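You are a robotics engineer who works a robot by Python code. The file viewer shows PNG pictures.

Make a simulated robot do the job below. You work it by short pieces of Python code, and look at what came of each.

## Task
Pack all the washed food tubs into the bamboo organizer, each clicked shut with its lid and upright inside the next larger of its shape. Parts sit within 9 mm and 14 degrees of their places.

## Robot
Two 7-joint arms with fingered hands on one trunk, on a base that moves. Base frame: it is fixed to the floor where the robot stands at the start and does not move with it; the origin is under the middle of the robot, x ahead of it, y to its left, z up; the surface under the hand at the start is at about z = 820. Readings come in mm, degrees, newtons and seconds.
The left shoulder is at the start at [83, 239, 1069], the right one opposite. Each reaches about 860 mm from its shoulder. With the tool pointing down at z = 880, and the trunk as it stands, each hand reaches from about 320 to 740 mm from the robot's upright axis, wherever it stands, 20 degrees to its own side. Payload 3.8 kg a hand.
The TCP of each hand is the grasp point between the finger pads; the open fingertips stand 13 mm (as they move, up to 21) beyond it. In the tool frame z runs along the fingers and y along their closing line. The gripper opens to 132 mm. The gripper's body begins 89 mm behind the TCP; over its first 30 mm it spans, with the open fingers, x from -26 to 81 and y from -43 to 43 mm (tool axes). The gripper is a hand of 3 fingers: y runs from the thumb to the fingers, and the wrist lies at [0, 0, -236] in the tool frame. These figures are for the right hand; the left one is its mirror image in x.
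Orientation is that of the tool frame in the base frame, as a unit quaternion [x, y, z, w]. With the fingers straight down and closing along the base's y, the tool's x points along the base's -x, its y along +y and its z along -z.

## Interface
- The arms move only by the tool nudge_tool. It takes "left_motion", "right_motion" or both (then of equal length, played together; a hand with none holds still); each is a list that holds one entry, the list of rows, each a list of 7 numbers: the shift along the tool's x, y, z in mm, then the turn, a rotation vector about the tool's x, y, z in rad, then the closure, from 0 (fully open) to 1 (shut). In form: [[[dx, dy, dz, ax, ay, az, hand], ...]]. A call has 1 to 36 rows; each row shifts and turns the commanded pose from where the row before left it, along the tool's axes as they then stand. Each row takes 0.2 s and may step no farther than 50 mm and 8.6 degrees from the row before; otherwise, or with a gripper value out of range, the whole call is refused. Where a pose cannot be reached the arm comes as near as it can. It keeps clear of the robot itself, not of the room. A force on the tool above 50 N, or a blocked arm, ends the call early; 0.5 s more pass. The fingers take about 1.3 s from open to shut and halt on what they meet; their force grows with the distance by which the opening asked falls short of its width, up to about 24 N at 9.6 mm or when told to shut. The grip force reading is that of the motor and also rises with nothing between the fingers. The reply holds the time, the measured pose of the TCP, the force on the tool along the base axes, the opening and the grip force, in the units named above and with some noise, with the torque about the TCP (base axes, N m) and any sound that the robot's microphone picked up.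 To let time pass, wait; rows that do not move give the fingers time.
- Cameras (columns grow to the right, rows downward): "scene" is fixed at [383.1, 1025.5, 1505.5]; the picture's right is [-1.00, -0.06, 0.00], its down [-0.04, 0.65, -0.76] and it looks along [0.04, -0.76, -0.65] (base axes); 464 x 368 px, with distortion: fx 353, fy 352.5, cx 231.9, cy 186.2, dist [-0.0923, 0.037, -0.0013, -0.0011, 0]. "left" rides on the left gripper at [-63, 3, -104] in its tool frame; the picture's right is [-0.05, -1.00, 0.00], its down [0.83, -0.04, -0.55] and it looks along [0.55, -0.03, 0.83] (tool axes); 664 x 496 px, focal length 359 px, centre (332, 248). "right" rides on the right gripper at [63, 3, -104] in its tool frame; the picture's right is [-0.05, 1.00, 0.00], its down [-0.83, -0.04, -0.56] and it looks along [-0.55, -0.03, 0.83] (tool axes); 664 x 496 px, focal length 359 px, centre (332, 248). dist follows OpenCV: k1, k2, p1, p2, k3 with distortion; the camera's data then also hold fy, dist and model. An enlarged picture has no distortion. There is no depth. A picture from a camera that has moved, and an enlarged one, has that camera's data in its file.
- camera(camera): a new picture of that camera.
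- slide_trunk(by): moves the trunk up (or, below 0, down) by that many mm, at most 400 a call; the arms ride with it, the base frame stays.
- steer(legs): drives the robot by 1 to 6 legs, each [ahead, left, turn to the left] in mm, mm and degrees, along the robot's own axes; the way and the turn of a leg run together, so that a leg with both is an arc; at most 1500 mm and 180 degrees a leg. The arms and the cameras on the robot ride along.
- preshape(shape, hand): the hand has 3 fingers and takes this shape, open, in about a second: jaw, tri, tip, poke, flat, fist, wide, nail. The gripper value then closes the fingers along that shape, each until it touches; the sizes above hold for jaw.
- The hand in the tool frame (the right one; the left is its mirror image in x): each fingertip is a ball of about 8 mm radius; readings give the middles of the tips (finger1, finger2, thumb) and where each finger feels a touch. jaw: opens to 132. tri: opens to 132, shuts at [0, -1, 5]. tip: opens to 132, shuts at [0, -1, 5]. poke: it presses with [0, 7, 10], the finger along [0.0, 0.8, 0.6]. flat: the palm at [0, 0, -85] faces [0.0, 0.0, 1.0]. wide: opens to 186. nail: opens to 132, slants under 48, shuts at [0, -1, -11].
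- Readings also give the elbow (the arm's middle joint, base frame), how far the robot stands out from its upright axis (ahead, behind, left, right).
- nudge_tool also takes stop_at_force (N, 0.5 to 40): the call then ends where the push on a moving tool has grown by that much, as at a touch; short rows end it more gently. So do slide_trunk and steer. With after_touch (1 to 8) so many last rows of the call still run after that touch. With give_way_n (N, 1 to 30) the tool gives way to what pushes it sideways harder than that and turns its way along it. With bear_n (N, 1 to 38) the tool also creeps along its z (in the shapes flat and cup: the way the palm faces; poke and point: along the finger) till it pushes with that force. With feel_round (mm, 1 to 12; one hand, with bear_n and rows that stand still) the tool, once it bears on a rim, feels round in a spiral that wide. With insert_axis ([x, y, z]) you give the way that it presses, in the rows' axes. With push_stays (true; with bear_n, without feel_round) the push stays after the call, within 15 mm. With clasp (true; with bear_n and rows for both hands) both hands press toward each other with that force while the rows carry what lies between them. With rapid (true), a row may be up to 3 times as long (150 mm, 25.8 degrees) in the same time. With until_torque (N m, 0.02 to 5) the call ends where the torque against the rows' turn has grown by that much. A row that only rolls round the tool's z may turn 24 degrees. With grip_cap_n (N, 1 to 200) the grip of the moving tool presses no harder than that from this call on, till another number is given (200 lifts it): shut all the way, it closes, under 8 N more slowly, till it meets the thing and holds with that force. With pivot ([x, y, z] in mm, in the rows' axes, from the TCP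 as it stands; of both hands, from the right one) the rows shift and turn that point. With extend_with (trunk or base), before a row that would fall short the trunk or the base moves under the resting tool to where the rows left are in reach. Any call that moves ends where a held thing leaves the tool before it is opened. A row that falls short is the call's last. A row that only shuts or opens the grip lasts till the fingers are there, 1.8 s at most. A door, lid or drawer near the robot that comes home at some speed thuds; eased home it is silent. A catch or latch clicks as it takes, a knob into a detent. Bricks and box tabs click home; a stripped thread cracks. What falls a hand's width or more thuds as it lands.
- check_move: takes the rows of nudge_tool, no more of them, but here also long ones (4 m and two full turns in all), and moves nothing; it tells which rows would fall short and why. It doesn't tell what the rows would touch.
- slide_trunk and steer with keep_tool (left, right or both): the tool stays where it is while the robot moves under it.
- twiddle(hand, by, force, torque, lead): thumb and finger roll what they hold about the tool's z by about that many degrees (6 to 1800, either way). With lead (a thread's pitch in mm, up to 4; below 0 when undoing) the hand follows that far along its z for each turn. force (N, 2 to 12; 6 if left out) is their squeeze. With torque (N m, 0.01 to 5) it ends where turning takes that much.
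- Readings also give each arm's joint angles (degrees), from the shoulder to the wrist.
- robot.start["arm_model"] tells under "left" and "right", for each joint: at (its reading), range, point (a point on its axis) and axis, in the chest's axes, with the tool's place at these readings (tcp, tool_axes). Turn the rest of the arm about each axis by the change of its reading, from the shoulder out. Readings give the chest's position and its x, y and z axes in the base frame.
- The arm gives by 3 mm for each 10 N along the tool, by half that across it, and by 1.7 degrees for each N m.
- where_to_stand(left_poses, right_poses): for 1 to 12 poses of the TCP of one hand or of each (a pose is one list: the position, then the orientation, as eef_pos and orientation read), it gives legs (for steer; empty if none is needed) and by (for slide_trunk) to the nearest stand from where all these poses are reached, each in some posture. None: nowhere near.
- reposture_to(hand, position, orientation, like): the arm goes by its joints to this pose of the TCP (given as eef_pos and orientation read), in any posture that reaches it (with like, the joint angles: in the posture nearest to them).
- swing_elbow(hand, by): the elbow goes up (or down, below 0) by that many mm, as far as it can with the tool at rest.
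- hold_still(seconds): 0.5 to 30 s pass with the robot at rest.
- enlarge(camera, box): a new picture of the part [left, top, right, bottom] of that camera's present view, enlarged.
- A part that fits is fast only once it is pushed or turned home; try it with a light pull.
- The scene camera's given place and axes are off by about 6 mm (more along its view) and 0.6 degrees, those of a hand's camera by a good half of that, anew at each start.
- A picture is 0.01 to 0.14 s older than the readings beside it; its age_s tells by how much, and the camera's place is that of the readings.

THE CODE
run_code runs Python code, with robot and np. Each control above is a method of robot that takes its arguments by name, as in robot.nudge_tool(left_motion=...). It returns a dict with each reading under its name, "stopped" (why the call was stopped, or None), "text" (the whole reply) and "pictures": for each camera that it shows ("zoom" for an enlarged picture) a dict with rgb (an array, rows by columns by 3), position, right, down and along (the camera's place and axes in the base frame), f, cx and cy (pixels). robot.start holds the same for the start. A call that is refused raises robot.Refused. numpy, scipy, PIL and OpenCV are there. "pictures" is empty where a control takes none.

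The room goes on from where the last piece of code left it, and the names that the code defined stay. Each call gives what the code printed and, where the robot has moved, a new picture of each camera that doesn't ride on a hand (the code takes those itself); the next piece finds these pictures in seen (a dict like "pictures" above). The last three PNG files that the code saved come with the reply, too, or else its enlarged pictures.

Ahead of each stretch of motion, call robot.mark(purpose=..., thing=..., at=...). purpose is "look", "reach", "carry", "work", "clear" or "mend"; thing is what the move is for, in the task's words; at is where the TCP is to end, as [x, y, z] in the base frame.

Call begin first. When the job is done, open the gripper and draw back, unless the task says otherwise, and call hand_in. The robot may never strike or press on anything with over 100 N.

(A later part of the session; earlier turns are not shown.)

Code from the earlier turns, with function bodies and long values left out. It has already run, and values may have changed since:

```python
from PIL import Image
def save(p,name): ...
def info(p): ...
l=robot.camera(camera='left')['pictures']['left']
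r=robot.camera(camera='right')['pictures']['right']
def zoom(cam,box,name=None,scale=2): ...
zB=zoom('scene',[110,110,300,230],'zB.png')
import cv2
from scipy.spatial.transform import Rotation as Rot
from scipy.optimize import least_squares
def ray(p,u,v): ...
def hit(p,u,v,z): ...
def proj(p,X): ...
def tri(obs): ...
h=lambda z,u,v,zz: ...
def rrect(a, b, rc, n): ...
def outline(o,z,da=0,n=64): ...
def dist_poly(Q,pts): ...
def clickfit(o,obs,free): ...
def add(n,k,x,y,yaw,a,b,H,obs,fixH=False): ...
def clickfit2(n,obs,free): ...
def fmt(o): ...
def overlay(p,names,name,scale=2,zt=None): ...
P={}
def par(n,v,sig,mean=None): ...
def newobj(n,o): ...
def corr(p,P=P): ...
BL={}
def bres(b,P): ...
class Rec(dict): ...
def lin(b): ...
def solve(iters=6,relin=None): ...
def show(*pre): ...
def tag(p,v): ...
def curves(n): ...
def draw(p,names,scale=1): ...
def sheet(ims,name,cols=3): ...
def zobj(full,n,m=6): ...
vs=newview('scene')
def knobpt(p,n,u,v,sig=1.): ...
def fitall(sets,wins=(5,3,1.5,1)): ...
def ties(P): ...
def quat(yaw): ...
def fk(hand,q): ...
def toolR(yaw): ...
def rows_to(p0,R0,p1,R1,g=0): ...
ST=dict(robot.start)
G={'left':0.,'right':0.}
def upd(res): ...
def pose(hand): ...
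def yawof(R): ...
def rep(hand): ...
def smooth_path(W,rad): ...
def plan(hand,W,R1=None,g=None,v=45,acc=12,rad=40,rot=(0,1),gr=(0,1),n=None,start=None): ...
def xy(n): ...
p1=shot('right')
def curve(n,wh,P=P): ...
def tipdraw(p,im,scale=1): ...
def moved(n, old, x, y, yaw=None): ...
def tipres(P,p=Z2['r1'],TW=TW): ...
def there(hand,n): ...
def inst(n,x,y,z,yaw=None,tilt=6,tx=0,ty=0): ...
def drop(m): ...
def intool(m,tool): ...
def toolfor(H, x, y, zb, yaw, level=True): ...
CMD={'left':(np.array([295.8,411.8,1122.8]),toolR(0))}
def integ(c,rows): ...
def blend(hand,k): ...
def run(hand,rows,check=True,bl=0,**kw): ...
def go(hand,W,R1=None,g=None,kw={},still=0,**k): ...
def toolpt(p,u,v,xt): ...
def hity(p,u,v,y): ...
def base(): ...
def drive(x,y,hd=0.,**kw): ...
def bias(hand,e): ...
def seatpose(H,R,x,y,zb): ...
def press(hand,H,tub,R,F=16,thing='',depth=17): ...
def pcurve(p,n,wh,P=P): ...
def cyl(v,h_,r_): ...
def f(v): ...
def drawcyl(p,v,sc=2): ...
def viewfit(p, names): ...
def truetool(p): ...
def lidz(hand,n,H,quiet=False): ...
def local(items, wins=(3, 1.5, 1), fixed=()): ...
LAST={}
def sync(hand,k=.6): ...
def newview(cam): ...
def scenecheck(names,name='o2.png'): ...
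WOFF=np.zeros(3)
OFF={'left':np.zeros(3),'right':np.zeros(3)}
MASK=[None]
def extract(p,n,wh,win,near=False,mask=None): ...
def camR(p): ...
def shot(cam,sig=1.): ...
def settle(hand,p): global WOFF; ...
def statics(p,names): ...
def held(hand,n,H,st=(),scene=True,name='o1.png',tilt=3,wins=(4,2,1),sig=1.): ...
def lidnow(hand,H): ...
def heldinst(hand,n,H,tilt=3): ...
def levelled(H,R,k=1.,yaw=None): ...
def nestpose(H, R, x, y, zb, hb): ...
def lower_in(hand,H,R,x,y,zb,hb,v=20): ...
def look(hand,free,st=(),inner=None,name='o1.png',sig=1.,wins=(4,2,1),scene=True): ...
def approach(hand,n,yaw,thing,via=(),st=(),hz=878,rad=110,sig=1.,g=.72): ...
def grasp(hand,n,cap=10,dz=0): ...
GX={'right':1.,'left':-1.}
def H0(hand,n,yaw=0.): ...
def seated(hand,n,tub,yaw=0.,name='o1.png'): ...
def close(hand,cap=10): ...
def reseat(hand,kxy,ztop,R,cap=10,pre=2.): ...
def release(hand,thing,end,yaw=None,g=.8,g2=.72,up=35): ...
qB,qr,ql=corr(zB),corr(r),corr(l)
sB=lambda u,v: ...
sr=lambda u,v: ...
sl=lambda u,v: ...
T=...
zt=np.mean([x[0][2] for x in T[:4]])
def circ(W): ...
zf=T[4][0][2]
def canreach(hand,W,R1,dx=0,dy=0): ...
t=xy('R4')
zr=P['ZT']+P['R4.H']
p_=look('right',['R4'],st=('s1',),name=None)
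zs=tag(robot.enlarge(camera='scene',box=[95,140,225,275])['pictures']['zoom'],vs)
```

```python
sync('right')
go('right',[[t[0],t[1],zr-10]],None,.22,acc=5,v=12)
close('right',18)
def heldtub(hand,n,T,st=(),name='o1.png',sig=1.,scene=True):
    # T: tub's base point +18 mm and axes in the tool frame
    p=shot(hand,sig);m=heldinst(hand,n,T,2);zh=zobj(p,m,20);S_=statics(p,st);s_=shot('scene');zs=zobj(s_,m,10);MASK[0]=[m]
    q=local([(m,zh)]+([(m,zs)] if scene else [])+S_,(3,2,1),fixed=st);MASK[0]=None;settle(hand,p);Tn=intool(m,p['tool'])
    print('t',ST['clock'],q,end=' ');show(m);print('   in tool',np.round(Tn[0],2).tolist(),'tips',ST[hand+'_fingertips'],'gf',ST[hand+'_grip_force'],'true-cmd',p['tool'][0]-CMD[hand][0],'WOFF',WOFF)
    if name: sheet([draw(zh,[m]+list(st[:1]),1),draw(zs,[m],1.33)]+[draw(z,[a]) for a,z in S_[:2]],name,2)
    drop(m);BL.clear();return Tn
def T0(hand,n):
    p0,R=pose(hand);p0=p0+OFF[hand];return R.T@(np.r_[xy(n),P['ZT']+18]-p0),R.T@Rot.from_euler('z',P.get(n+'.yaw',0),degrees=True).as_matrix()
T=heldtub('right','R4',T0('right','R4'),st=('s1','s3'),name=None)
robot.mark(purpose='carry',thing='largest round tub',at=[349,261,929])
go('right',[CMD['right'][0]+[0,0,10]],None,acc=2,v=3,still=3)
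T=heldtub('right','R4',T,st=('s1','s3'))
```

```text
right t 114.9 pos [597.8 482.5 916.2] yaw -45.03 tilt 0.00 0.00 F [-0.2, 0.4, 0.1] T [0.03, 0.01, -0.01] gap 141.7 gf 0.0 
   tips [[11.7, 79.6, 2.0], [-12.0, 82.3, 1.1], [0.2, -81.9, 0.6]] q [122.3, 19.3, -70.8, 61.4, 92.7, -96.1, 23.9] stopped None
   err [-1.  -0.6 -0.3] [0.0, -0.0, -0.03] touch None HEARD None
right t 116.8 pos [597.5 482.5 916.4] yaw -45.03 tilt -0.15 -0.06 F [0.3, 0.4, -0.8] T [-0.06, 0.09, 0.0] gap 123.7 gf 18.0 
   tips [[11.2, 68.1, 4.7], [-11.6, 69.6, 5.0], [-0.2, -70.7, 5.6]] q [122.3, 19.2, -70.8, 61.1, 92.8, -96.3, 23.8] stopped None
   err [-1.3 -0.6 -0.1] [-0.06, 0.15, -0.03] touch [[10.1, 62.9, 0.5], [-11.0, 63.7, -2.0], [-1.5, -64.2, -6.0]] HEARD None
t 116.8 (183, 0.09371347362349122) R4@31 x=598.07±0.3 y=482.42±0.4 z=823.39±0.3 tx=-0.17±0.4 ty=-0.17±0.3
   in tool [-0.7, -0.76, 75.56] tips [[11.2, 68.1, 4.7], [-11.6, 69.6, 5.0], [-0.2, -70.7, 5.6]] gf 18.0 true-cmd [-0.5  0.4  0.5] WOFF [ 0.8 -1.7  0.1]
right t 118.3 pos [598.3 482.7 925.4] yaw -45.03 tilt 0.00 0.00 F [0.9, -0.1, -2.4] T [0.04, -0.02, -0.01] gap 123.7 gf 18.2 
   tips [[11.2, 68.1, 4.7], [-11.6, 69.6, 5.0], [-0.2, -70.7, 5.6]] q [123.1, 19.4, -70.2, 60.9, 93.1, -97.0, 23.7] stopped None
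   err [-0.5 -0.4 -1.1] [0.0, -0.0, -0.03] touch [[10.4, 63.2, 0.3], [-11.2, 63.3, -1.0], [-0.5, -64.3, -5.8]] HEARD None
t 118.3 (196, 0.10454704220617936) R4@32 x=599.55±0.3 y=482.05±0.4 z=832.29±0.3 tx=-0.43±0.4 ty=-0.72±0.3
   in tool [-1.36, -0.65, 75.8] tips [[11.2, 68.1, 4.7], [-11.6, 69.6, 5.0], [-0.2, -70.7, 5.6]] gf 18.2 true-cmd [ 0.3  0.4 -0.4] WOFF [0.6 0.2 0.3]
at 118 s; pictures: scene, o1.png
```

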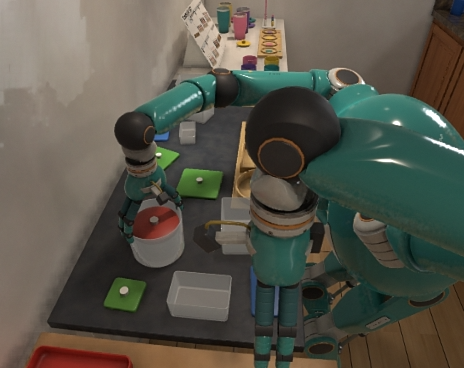

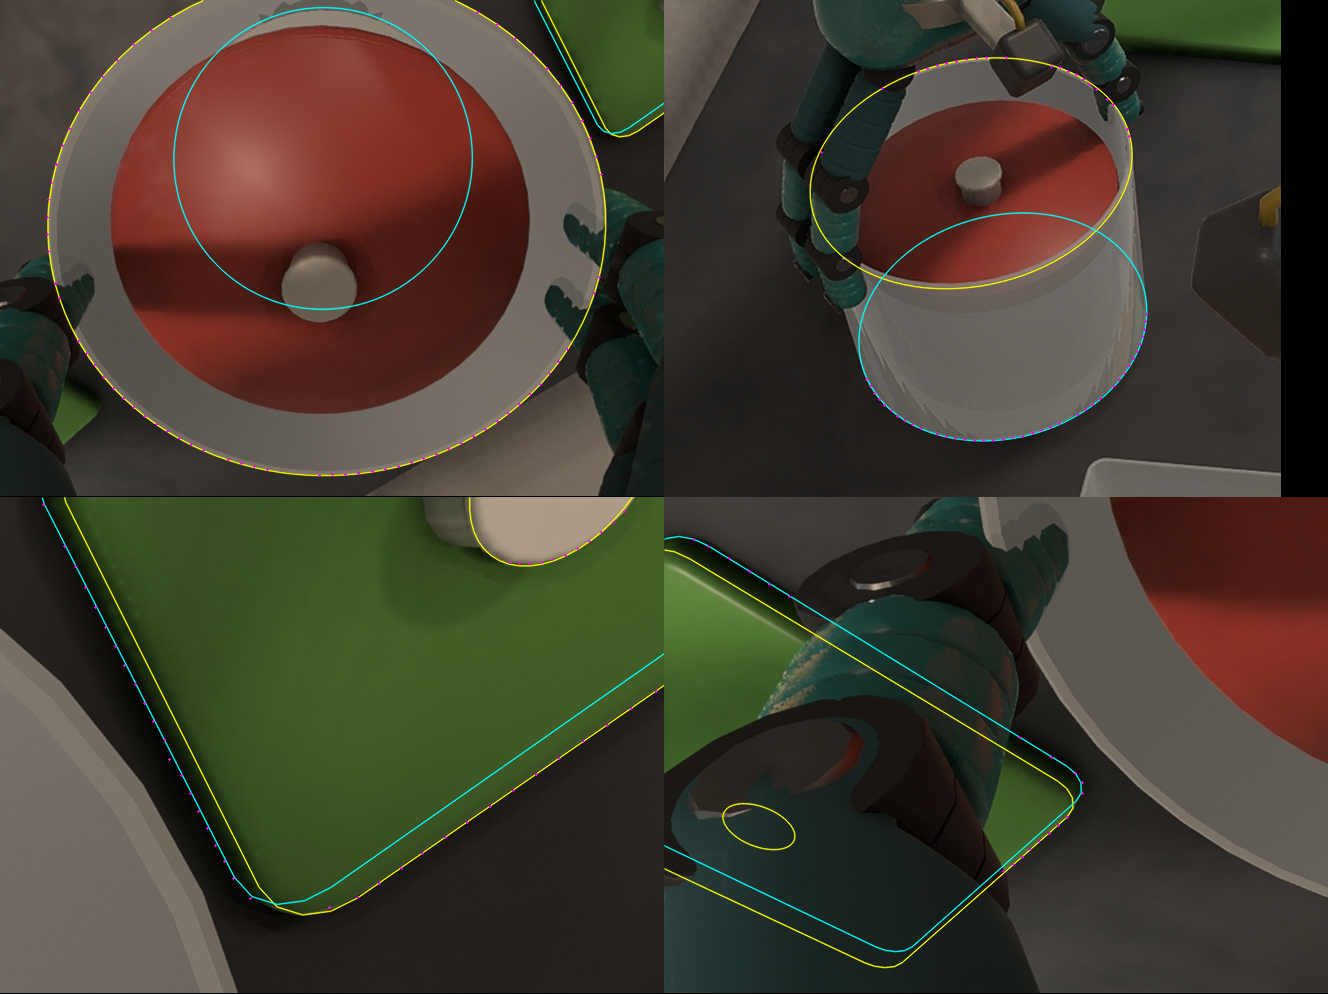

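```python
zt=857.5
print('scene',circ(np.array([hit(*sB(*c),zt)[:2] for c in[(130,895),(756,915),(440,697),(200,778),(690,785),(600,1085),(200,1020),(720,1008),(300,1074),(550,1096),(320,713),(560,713)]])))
print('left',circ(np.array([hit(*sl(*c),zt)[:2] for c in[(205,150),(470,447),(260,345),(700,355),(880,100),(228,0),(800,255),(360,425)]])))
print('right',[np.linalg.norm(hit(*sr(*c),zt)[:2]-[349,260]) for c in[(1382,10),(1450,160),(1600,222)]])
sync('right')
go('right',[[598,470,972]],None,acc=6,v=20)
drive(12,330)
T=heldtub('right','R4',T,st=('s3','S3'),sig=3)
Image.fromarray(LAST['right']['rgb']).save('o2.png')
```

```text
scene (array([348.4, 261.8,  73.2]), array([ 1. , -0.8,  0.8, -2.3, -0.3,  0.4,  0.8, -0.4, -0.2, -0.1, -0.5,  1.6]))
left (array([350.6, 263. ,  72.9]), array([-0.2, -0. ,  0.3, -0.2, -0.2,  0.1,  0.4, -0.2]))
right [np.float64(72.0347794687139), np.float64(71.41444714777383), np.float64(72.9369934234691)]
right t 119.8 pos [598.3 471.6 972.8] yaw -45.03 tilt 0.00 0.00 F [1.3, 1.2, -2.5] T [-0.01, -0.04, 0.03] gap 124.2 gf 17.7 
   tips [[11.2, 68.1, 4.7], [-11.6, 69.6, 5.0], [-0.2, -70.7, 5.6]] q [126.3, 21.6, -67.5, 60.9, 94.9, -101.4, 23.1] stopped None
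   err [0.3 1.6 0.8] [0.0, -0.0, -0.03] touch [[9.9, 63.5, 1.1], [-11.3, 63.0, -0.3], [-1.3, -64.7, -5.3]] HEARD None
base [ 12.1 330.1   0.1] stopped None heard None L [ 306.1  743.7 1121.9] R [547.4 420.2 972.5] chest [52.2, 329.7, 1078.8]
t 121.2 (144, 0.03911019515070688) R4@33 x=548.01±0.4 y=418.07±1.0 z=878.49±0.8 tx=-0.13±0.4 ty=-0.70±0.4
   in tool [-1.26, 0.04, 75.8] tips [[11.2, 68.1, 4.7], [-11.6, 69.6, 5.0], [-0.2, -70.7, 5.6]] gf 17.6 true-cmd [0.2 0.4 0.6] WOFF [ 1.  -0.6  0.1]
at 121 s; pictures: scene, o1.png, o2.png
```

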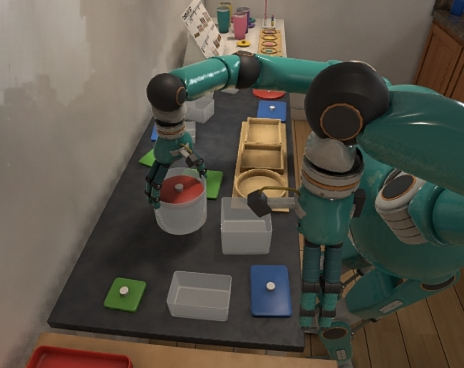

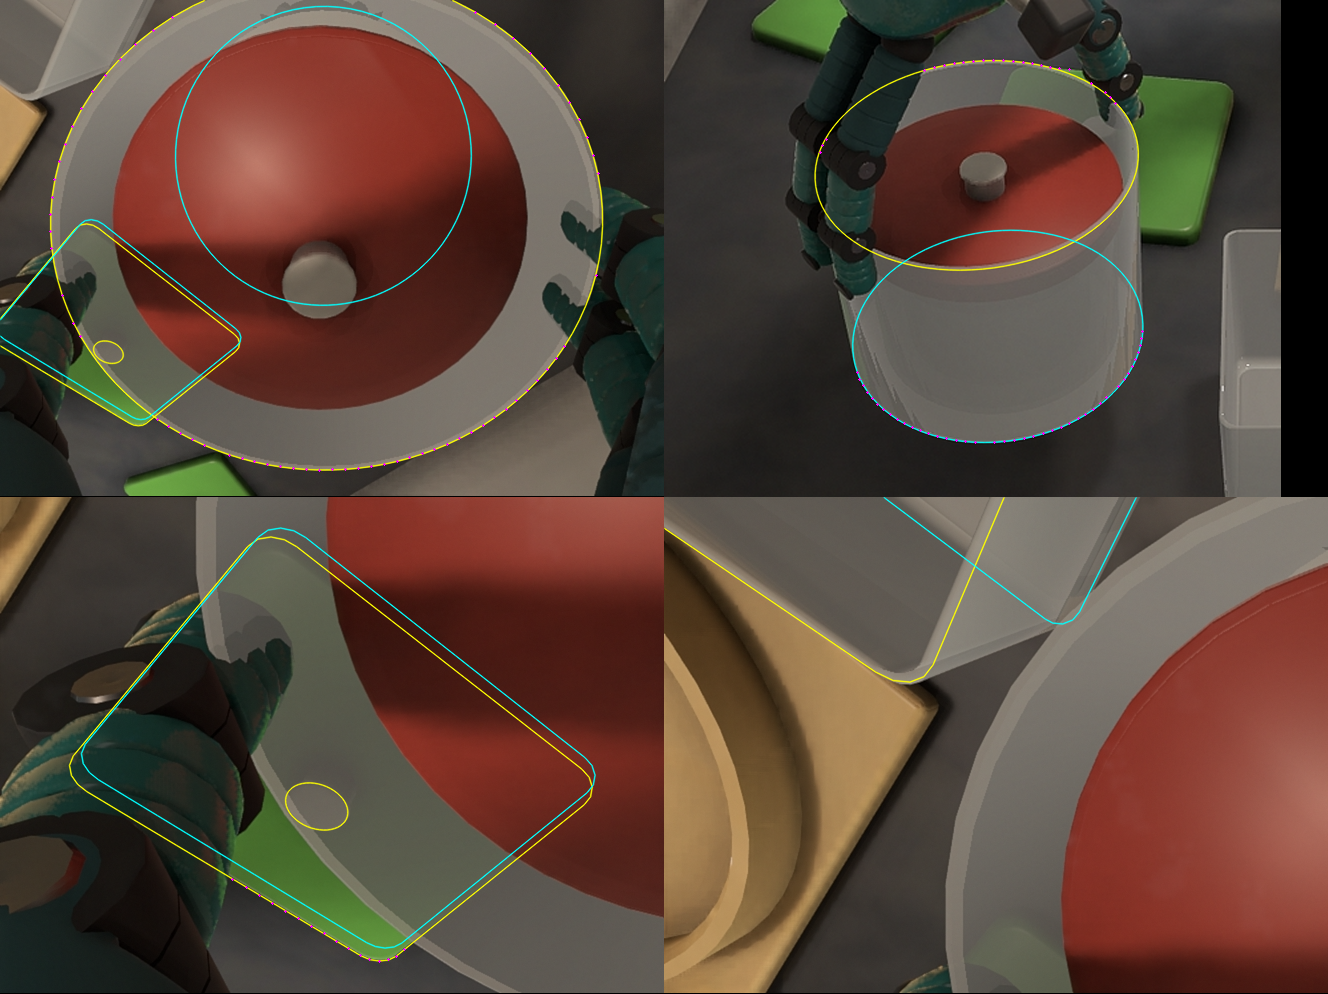

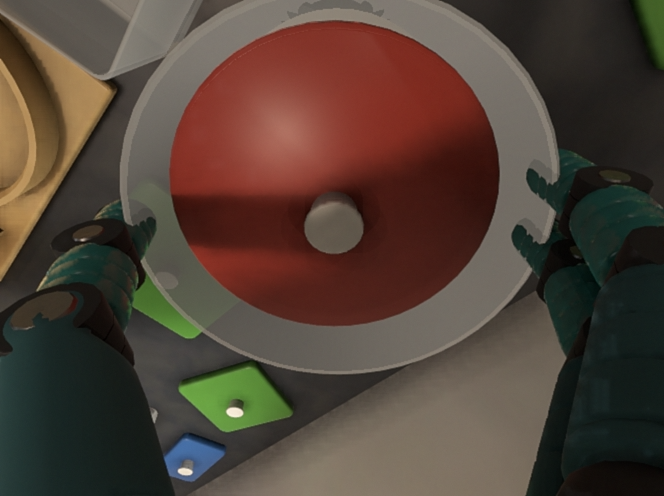

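```python
BAY={'R':dict(k='c',x=349,y=261.5,yaw=0,a=73,b=73,rc=0),'S':dict(k='r',x=343.4,y=117.5,yaw=-2.1,a=66.5,b=66,rc=.6),'B':dict(k='r',x=337.6,y=-32.6,yaw=-2.1,a=60.3,b=81.8,rc=.6)}
def drawbay(p,im,sc,which='RSB'):
    q=corr(p)
    for k in which:
        for z_,da,col in((857.5,0,(0,0,255)),(835.5,-6.5,(0,255,0))):
            X,_=outline(BAY[k],z_,da,96)
            if ((X-q['position'])@q['along']).min()<20: continue
            cv2.polylines(im,[np.round(((proj(q,X)+.5)*sc-.5)*16).astype(np.int32)],True,col,1,cv2.LINE_AA,4)
    return im
def up(p,sc): return cv2.resize(p['rgb'],None,fx=sc,fy=sc,interpolation=cv2.INTER_CUBIC)
zR=tag(robot.enlarge(camera='scene',box=[228,160,298,212])['pictures']['zoom'],vs)
zS=tag(robot.enlarge(camera='scene',box=[228,114,298,174])['pictures']['zoom'],vs)
Image.fromarray(drawbay(zR,up(zR,2.5),2.5)).save('o1.png');Image.fromarray(drawbay(zS,up(zS,2.5),2.5)).save('o2.png')
zh=tag(robot.enlarge(camera='right',box=[0,0,200,290])['pictures']['zoom'],LAST['right']['v']);Image.fromarray(drawbay(zh,up(zh,2),2)).save('o3.png')
```

```text
at 121 s; pictures: o1.png, o2.png, o3.png
```

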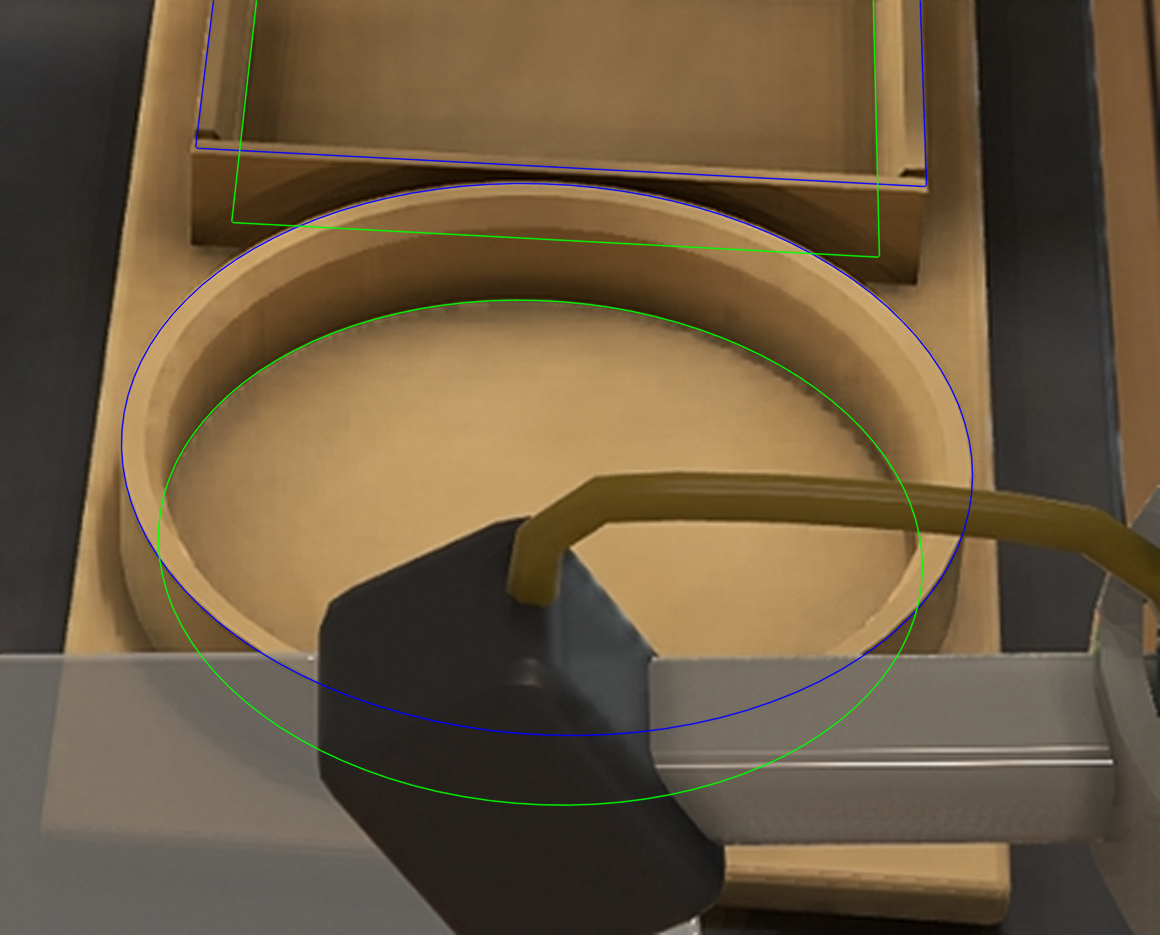

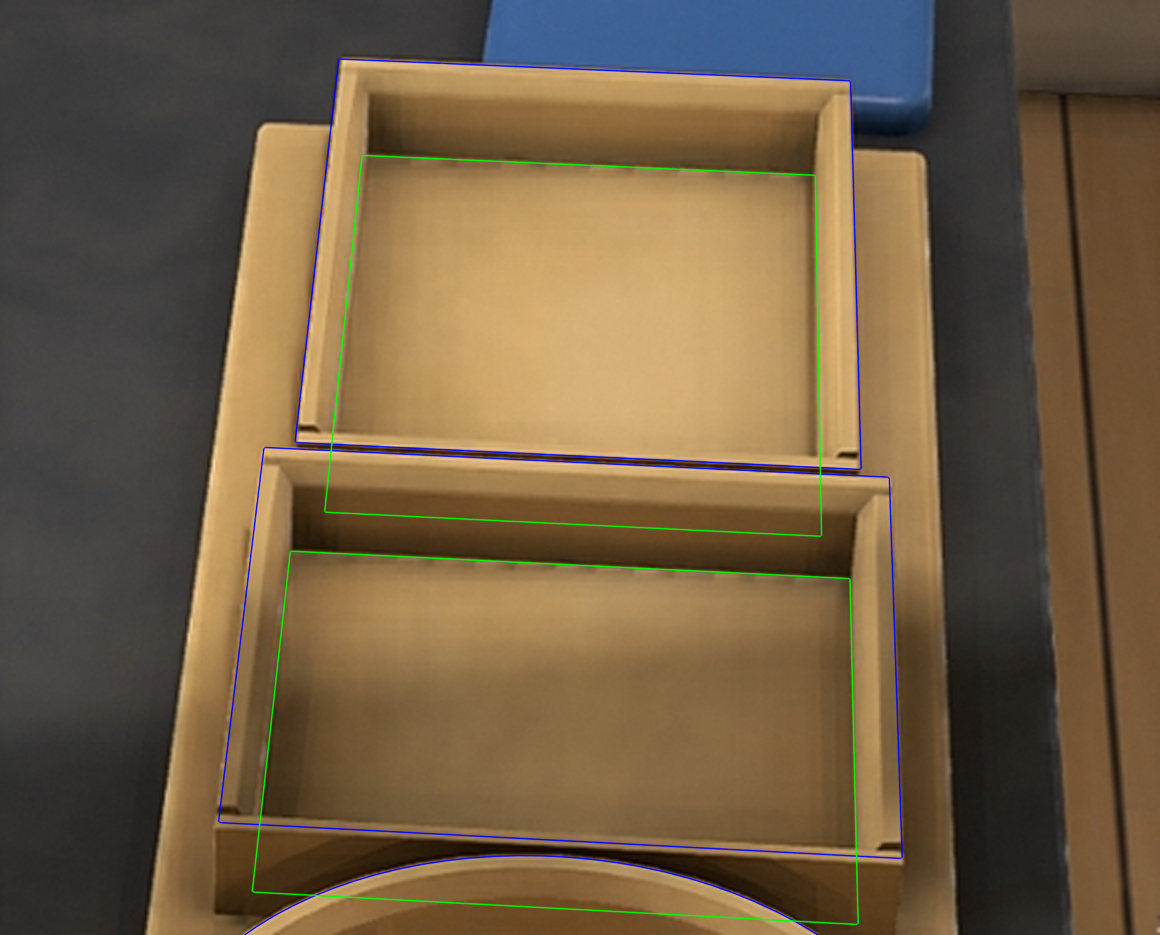

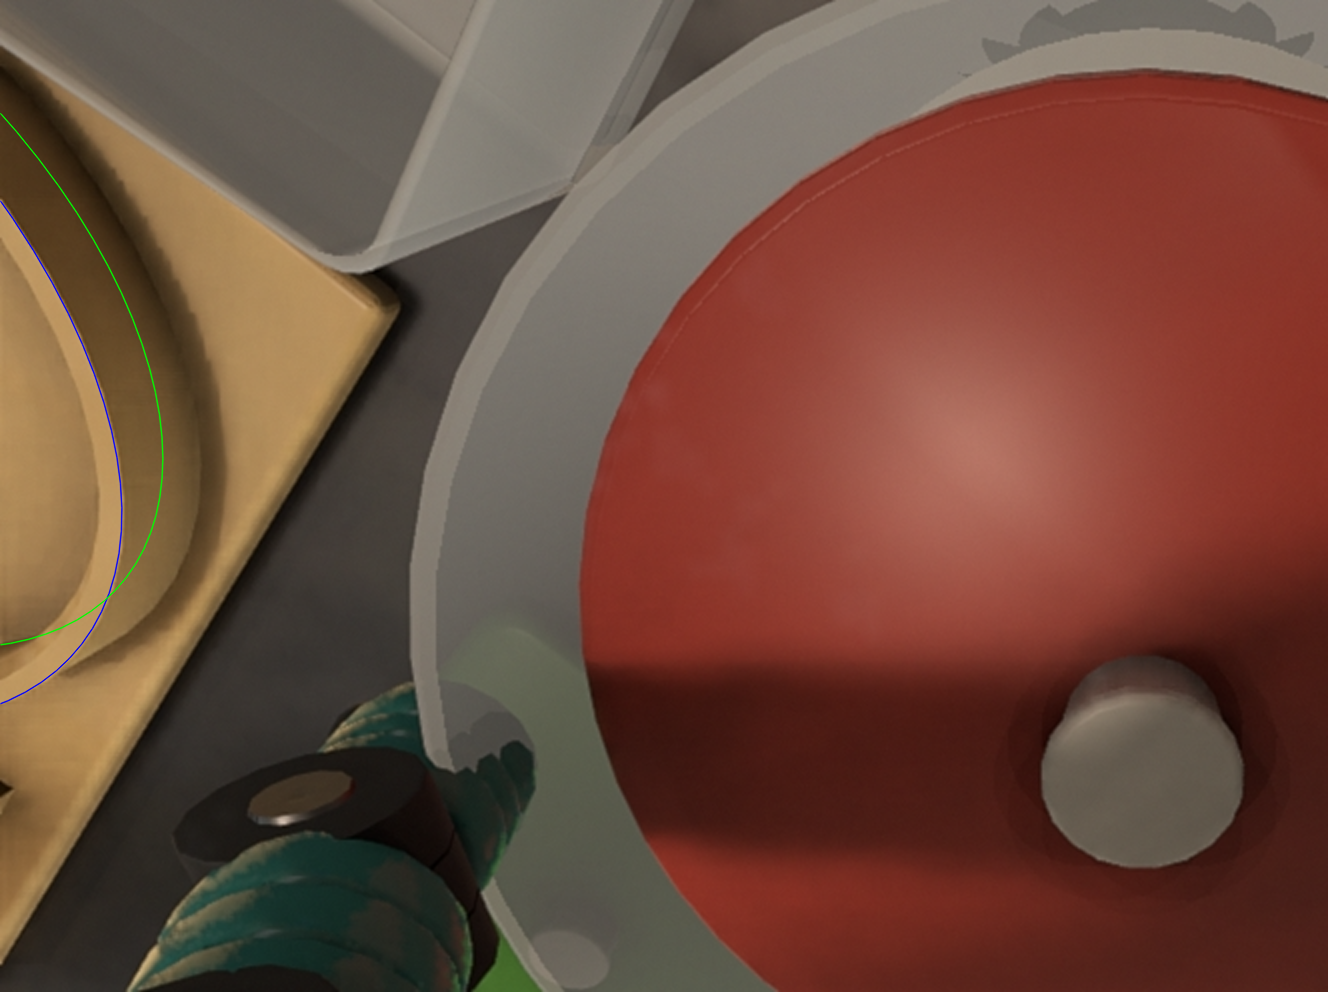

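```python
BAY['R'].update(x=349.3,y=261.8);BAY['S'].update(x=343.7,y=117.7)
sync('right');t=np.array([349.3,261.8]);Rt=levelled(T,CMD['right'][1],1.)
pa=seatpose(T,Rt,*t,866);print(pa)
go('right',[[540,275,972],[pa[0],pa[1],972],pa],Rt,acc=7,v=32,rad=[80,14])
T=heldtub('right','R4',T,st=('s3','S3','B1'),sig=2,name=None);print(lidnow('right',T),t)
p_=LAST['right'];m=heldinst('right','R4',T);s_=shot('scene');zs=zobj(s_,m,14)
Image.fromarray(drawbay(p_,draw(p_,[m,'s3','S3'],1.5),1.5)).save('o1.png');Image.fromarray(drawbay(zs,draw(zs,[m],2),2)).save('o2.png');drop(m)
```

```text
[349.5 262.6 959.8]
right t 124.3 pos [350.1 263.2 959.2] yaw -44.92 tilt -0.62 0.01 F [0.7, 0.9, -3.0] T [0.03, 0.0, -0.01] gap 123.1 gf 17.8 
   tips [[11.8, 66.9, 6.2], [-12.2, 68.4, 5.9], [0.2, -72.4, 3.5]] q [119.2, 55.8, -62.9, 129.3, 109.5, -95.0, 57.5] stopped None
   err [ 0.6  0.6 -0.6] [-0.07, -0.23, -0.13] touch [[10.4, 61.8, 1.7], [-10.6, 62.7, -0.1], [-0.9, -65.1, -6.1]] HEARD None
t 124.3 (165, 0.09957019934136024) R4@34 x=348.12±0.5 y=261.13±0.5 z=866.39±0.4 tx=-0.61±0.5 ty=0.40±0.4
   in tool [-0.81, -1.97, 76.0] tips [[11.8, 66.9, 6.2], [-12.2, 68.4, 5.9], [0.2, -72.4, 3.5]] gf 17.8 true-cmd [0.3 0.5 0.6] WOFF [ 1.7 -0.7 -0.8]
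(array([348. , 260.9, 866.4]), -0.0, array([0.4, 0.6])) [349.3 261.8]
at 124 s; pictures: scene, o1.png, o2.png
```

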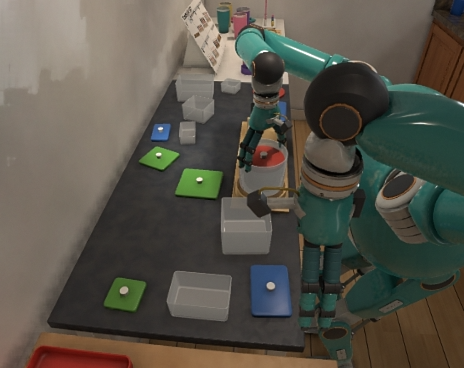

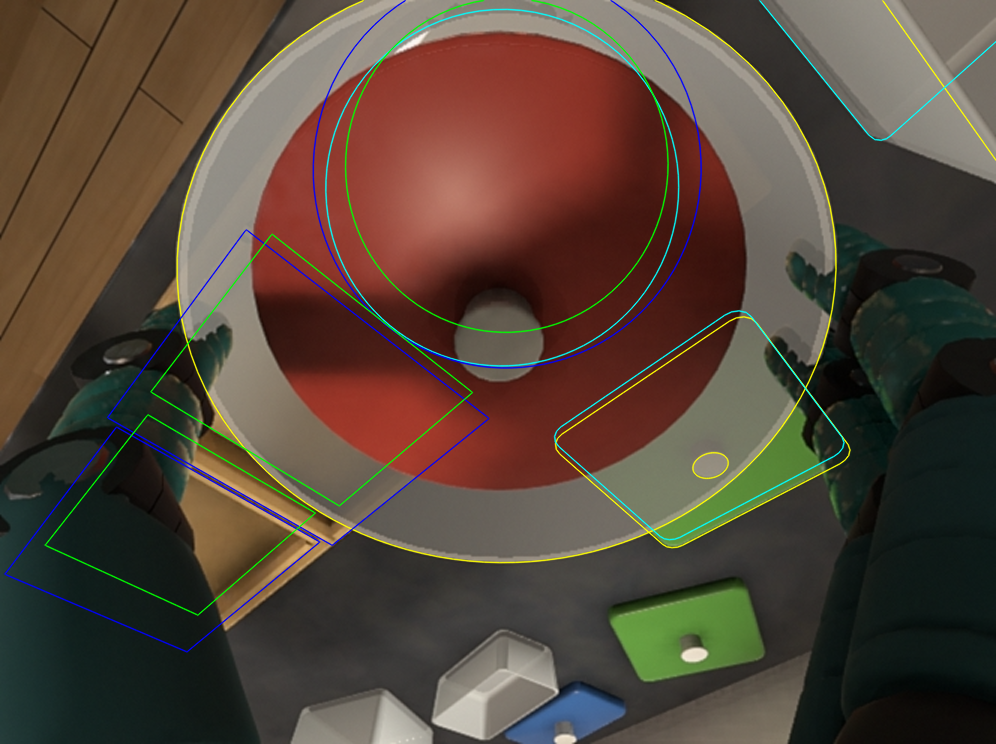

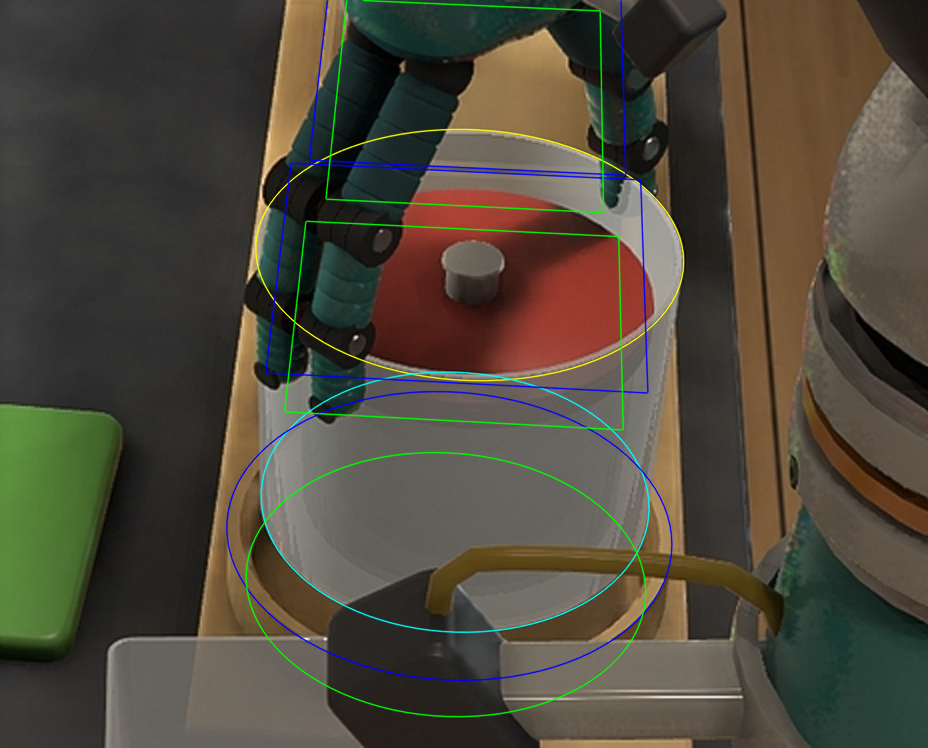

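```python
sync('right');Rt=levelled(T,CMD['right'][1],1.)
ZF=835.5
res=go('right',[seatpose(T,Rt,*t,860),seatpose(T,Rt,*t,ZF-6)],Rt,v=3.5,acc=2,rad=2,rot=(0,.2),kw=dict(stop_at_force=6))
print(lidnow('right',T))
T=heldtub('right','R4',T,st=('s2','S3','B1'),sig=1,name=None)
```

```text
right t 127.3 pos [350.7 264.9 928.7] yaw -44.92 tilt -0.29 0.49 F [-0.6, 0.0, -1.9] T [-0.02, 0.04, 0.0] gap 123.1 gf 17.9 
   tips [[11.8, 66.9, 6.2], [-12.2, 68.4, 5.9], [0.2, -72.4, 3.5]] q [115.7, 55.0, -65.1, 131.0, 104.2, -92.7, 58.2] stopped stopped in row 12 (right hand): the force on the tool changed by as much as was asked; the commanded pose now lies on the row's line, as far along as the tool got
   err [0.3 1.9 0. ] [-0.12, 0.08, -0.14] touch [[10.4, 61.9, 0.5], [-10.9, 61.4, -0.5], [-1.1, -65.0, -6.5]] HEARD None
(array([349.1, 263.4, 835.9]), -0.0, array([0.1, 0.1]))
t 127.3 (204, 0.1413447344647591) R4@36 x=349.24±0.5 y=263.88±0.6 z=835.24±0.3 tx=-0.05±0.5 ty=-0.09±0.4
   in tool [-1.12, -1.61, 75.7] tips [[11.8, 66.9, 6.2], [-12.2, 68.4, 5.9], [0.2, -72.4, 3.5]] gf 17.9 true-cmd [-0.4  2.2  0.3] WOFF [0.9 0.6 2. ]
at 127 s; pictures: scene, 489_zoom.png, 490_zoom.png, 492_zoom.png
```

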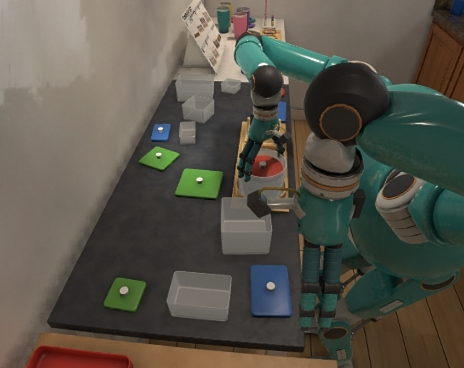

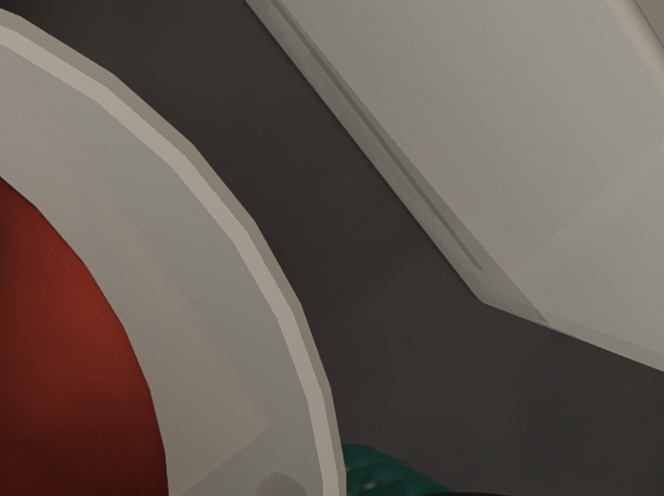

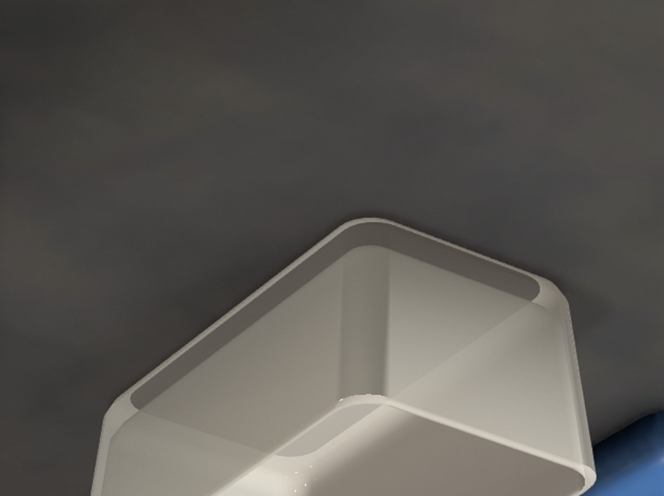

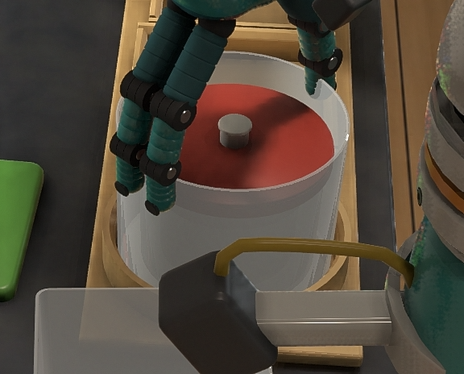

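```python
def zrim(n): return P.get(n+'.z',P['ZT'])+P[n+'.H']
par('R4.x',349.3,10);par('R4.y',263,10);par('R4.z',835.4,.3)
sync('right')
release('right','largest round tub',[352,250,995],-45,g=.22,g2=.22,up=32)
p_=look('right',['R4'],st=('s3','S3','s2'),inner=('r3',835.4+3+73.7,0),sig=1.5)
```

```text
right t 128.8 pos [350.7 265.  928.6] yaw -44.92 tilt -0.29 0.49 F [0.5, 0.1, 0.0] T [0.02, 0.02, 0.01] gap 142.0 gf 0.0 
   tips [[11.8, 79.8, 1.8], [-12.4, 81.3, 0.9], [0.0, -81.8, 0.5]] q [115.7, 55.0, -65.1, 131.1, 104.1, -92.7, 58.2] stopped None
   err [ 0.6  0.7 -0.2] [-0.12, 0.08, -0.14] touch None HEARD None
right t 130.2 pos [351.4 249.7 995.4] yaw -44.82 tilt -0.21 0.09 F [-0.3, -0.4, -0.2] T [0.01, -0.01, 0.0] gap 142.0 gf 0.1 
   tips [[11.8, 79.8, 1.8], [-12.4, 81.3, 0.9], [0.0, -81.8, 0.5]] q [121.5, 58.5, -59.1, 127.7, 114.4, -98.3, 55.5] stopped None
   err [-0.6 -0.3  0.4] [0.09, 0.21, 0.18] touch None HEARD None
(355, 0.08829321186541751) WOFF [-0.5 -0.4  0.1] true-cmd [-0.7  0.6  1. ]
   R4 [349.68, 263.99, 0.0] moved [0.4 1.  0. ] sd 0.28 0.22
   inner [-1.8 -0.3] z 911.9 yaw 0
at 130 s; pictures: scene, o1.png
```

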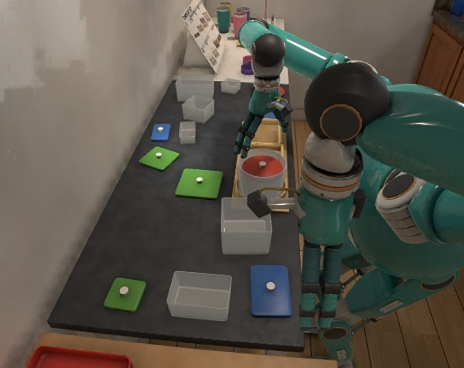

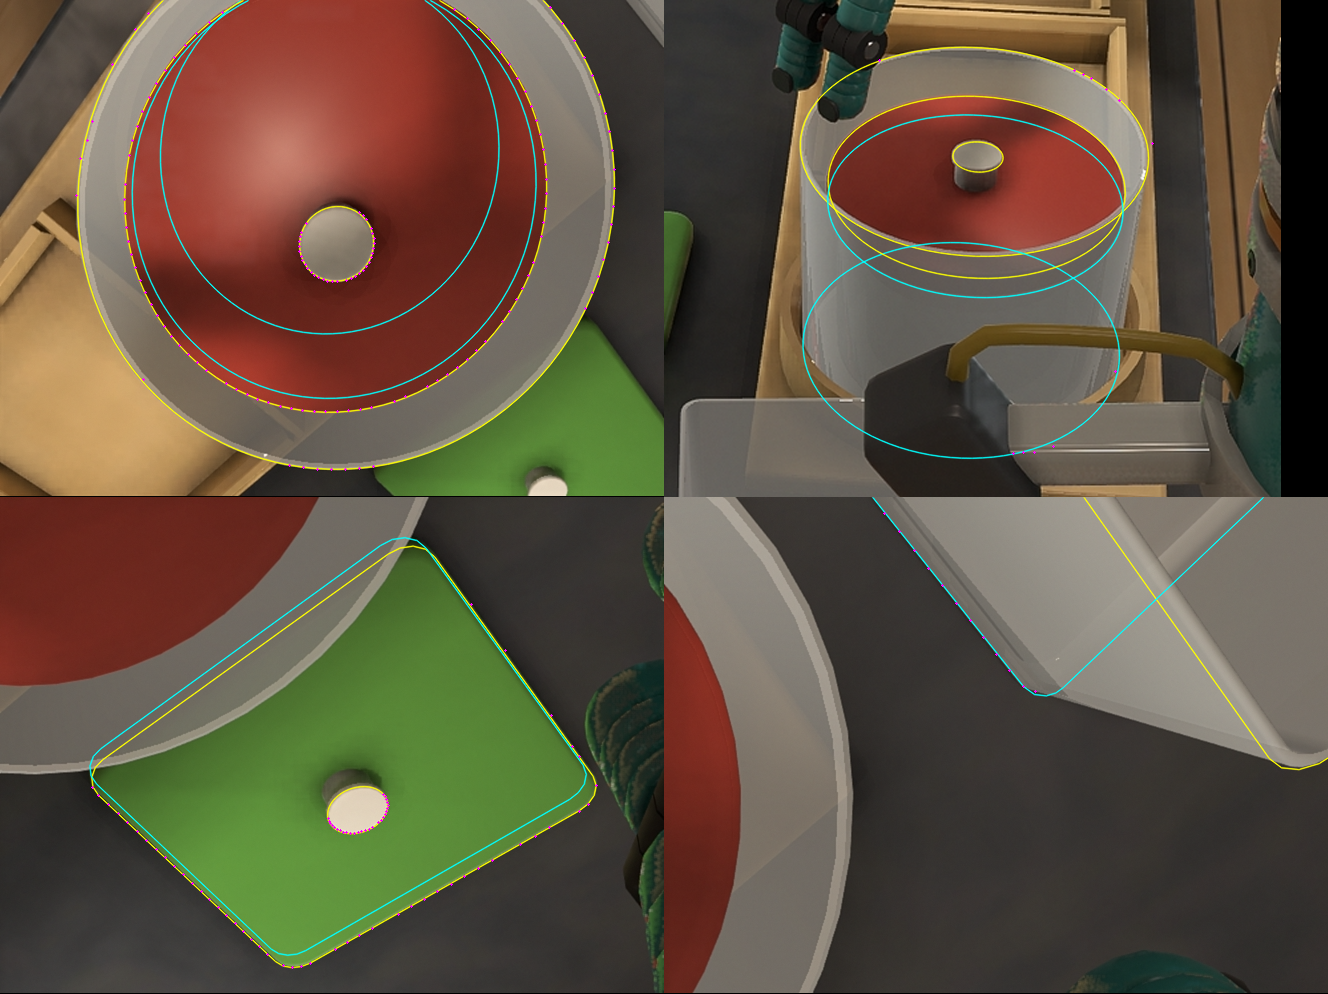

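```python
def grasp(hand,n,cap=10,pre=1.8):
    sync(hand,.7);t=xy(n);R=CMD[hand][1];t=t-(R@np.array([1.3*GX[hand],1.,0]))[:2];zt=P['ZT']+9.8
    go(hand,[[*t,zt+30],[*t,zt+16.5]],None,.79,acc=5,v=15,rad=8,still=1)
    p=shot(hand);z=zobj(p,n,12)
    extract(z,n,'k',4);b=BL.pop((z['id'],n,'k'),None);d=np.abs(bres(b,P)*b['sig']/b['sc']) if b else [9]
    if len(d)<8 or np.median(d)>2.5: sheet([draw(z,[n])],'o1.png');print(len(d),np.median(d));raise RuntimeError('lid not there')
    local([(n,z)],(3,1.5),fixed=(n,));settle(hand,p);BL.clear()
    print('knob check',len(d),np.median(d),'true-target',p['tool'][0]-[*t,zt+16.5])
    e=np.clip((t-p['tool'][0][:2]),-2,2)*.6
    res=go(hand,[[*(t+e),zt+6]],None,v=1.6,acc=1.6,kw=dict(stop_at_force=3))
    if not res['stopped']: raise RuntimeError('no touch')
    go(hand,[CMD[hand][0]+[0,0,-pre]],None,1.,n=1,still=5,kw=dict(grip_cap_n=cap))
    for _ in range(3):
        if ST[hand+'_grip_force']>.85*cap: break
        run(hand,[[0,0,0,0,0,0,1.]]*2)
sync('right');t=xy('r4')
robot.mark(purpose='reach',thing='largest round lid',at=[t[0],t[1],845])
res=upd(robot.preshape(shape='tri',hand='right'));G['right']=0.
p_=approach('right','r4',-45,'largest round lid',via=[[430,30,985]],st=('S1','b3'),sig=2,rad=200)
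```

```text
right t 135.4 pos [ 307.6 -396.2  877.7] yaw -44.92 tilt 0.21 -0.09 F [0.2, 0.5, 0.4] T [-0.03, -0.01, -0.01] gap 36.9 gf 0.0 
   tips [[11.7, 26.4, 5.2], [-10.8, 27.1, 5.9], [-0.4, -26.8, 4.7]] q [88.1, 123.4, -94.2, 73.3, 121.4, -71.8, -79.9] stopped None
   err [-0.2 -0.7 -0.3] [-0.09, -0.21, 0.08] touch None HEARD None
(217, 0.08730143392253177) WOFF [ 0.4 -1.3  0.2] true-cmd [ 0.5 -0.7 -0.6]
   r4 [307.84, -394.81, 0.0] moved [0.1 0.7 0. ] sd 0.11 0.17
at 135 s; pictures: scene, o1.png
```

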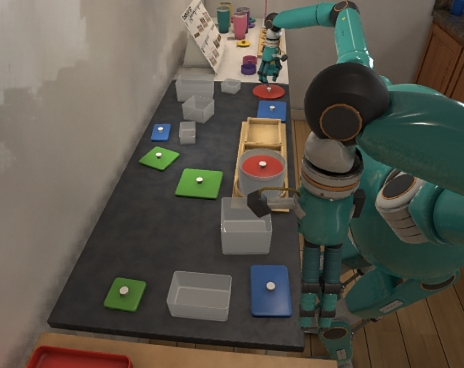

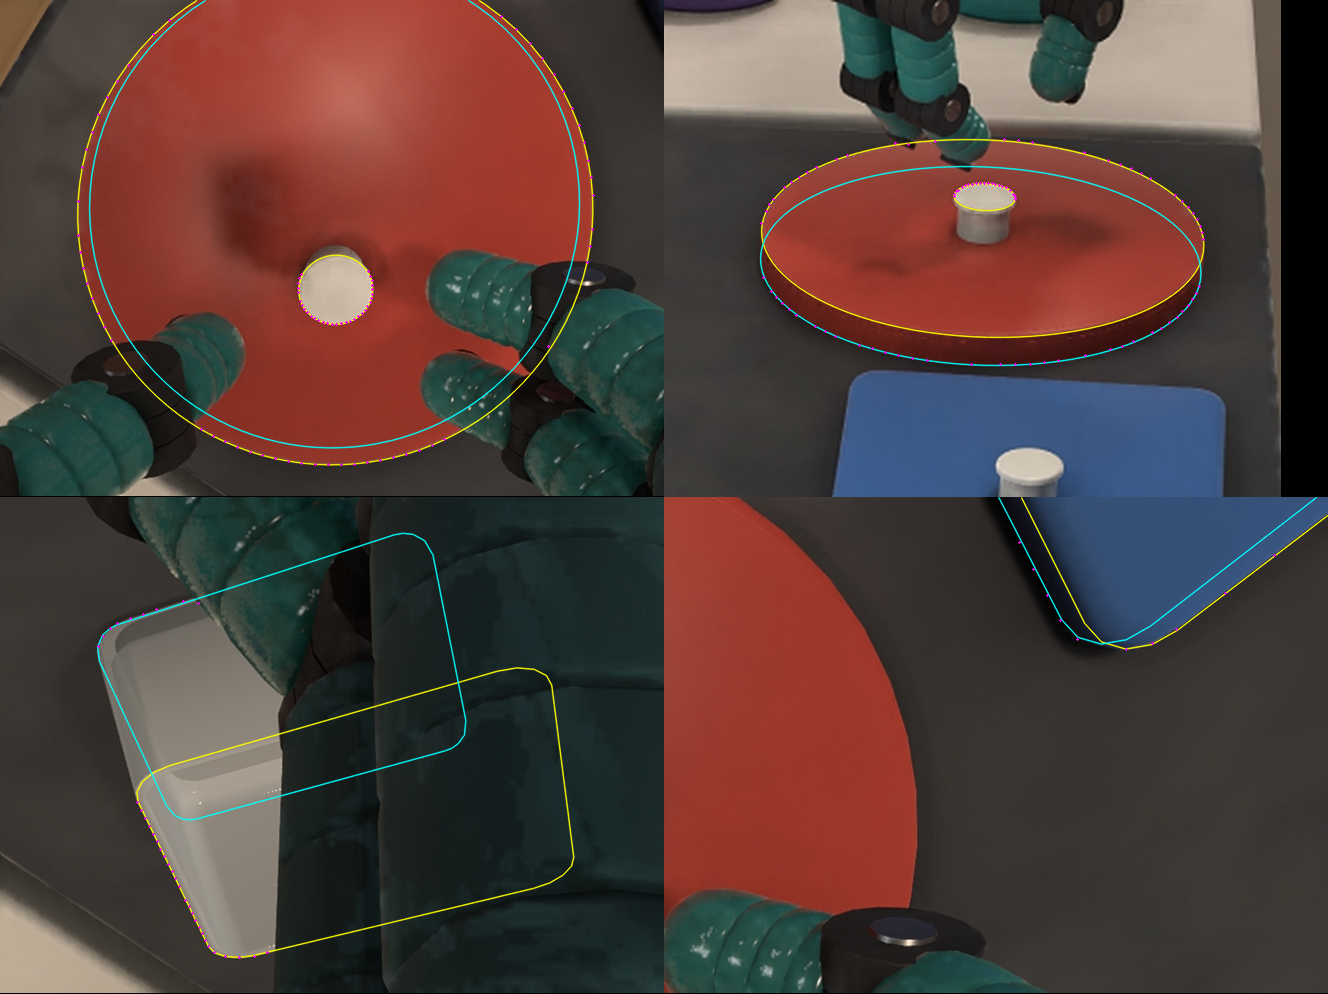

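```python
grasp('right','r4')
H=H0('right','r4');t=xy('R4');zr=zrim('R4');Rt=toolR(-45)
pt=seatpose(H,Rt,t[0],t[1],zr+11)
robot.mark(purpose='carry',thing='largest round lid',at=[t[0],t[1],zr+16])
p0=CMD['right'][0]
go('right',[[p0[0]+5,p0[1]+5,925],[430,30,990],[pt[0],pt[1],pt[2]+18],pt],Rt,acc=9,v=45,rad=[60,200,18])
H=held('right','r4',H,st=('s3','S3','s2','B1'),sig=1.5);print(lidnow('right',H),t,zr)
```

```text
right t 136.8 pos [ 307.5 -395.8  849.4] yaw -44.92 tilt 0.21 -0.09 F [-0.1, 0.1, -0.8] T [0.0, 0.01, -0.01] gap 26.5 gf 0.0 
   tips [[12.1, 21.6, 6.0], [-12.0, 21.1, 6.3], [0.4, -22.9, 4.0]] q [86.9, 121.7, -98.1, 73.6, 123.6, -66.9, -80.8] stopped None
   err [-0.6  0.6  0.1] [-0.09, -0.21, 0.08] touch None HEARD None
knob check 31 0.547485435592188 true-target [-1.  -0.4 -0.5]
right t 138.5 pos [ 308.7 -396.2  845.7] yaw -44.92 tilt 0.32 -0.13 F [0.2, -0.6, -0.3] T [0.02, 0.0, -0.02] gap 27.4 gf 0.1 
   tips [[11.5, 21.3, 5.5], [-12.5, 22.3, 5.3], [0.4, -22.9, 4.0]] q [86.7, 121.4, -98.6, 73.6, 124.0, -66.1, -80.9] stopped stopped in row 6 (right hand): the force on the tool changed by as much as was asked; the commanded pose now lies on the row's line, as far along as the tool got
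   err [ 0.4  0.1 -0. ] [-0.13, -0.32, 0.08] touch [[14.0, 20.7, 14.5], None, None] HEARD None
right t 140.1 pos [ 308.5 -396.6  845.3] yaw -44.92 tilt 0.27 -0.24 F [-0.4, -1.5, 3.3] T [-0.04, -0.03, -0.01] gap 9.9 gf 10.5 
   tips [[11.8, 11.2, 4.9], [-11.5, 14.0, 5.5], [0.2, -12.7, 4.5]] q [86.6, 121.3, -98.6, 73.6, 124.0, -65.9, -81.0] stopped None
   err [ 0.2 -0.3  1.4] [-0.24, -0.27, 0.08] touch [[7.5, 7.9, 4.0], [-7.7, 11.0, 7.5], [0.9, -8.1, 4.8]] HEARD None
right t 144.8 pos [349.4 261.5 969.5] yaw -44.92 tilt 0.06 -0.15 F [-0.6, -0.1, -0.8] T [0.01, 0.03, -0.03] gap 9.0 gf 9.9 
   tips [[11.8, 11.2, 4.9], [-11.6, 13.0, 4.9], [0.2, -12.7, 4.5]] q [117.4, 54.7, -58.8, 129.0, 109.4, -98.5, 58.6] stopped None
   err [-0.7  0.1 -1.9] [-0.15, -0.06, 0.08] touch [[6.9, 7.2, 5.5], [-7.9, 9.4, 5.8], [-0.4, -7.4, 5.3]] HEARD None
t 144.8 (286, 0.11980158962230217) r4@38 x=350.76±0.2 y=263.78±0.2 z=947.37±0.2 tx=3.73±0.2 ty=-2.21±0.2
   in tool [0.95, 1.76, 4.16] tips [[11.8, 11.2, 4.9], [-11.6, 13.0, 4.9], [0.2, -12.7, 4.5]] gf 9.9 true-cmd [ 0.1  0.4 -1.9] WOFF [ 1.  0. -1.]
(array([351.5, 265. , 947.4]), -0.07, array([-2.2, -3.7])) [349.7 264. ] 938.9007705024744
at 145 s; pictures: scene, o1.png
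```

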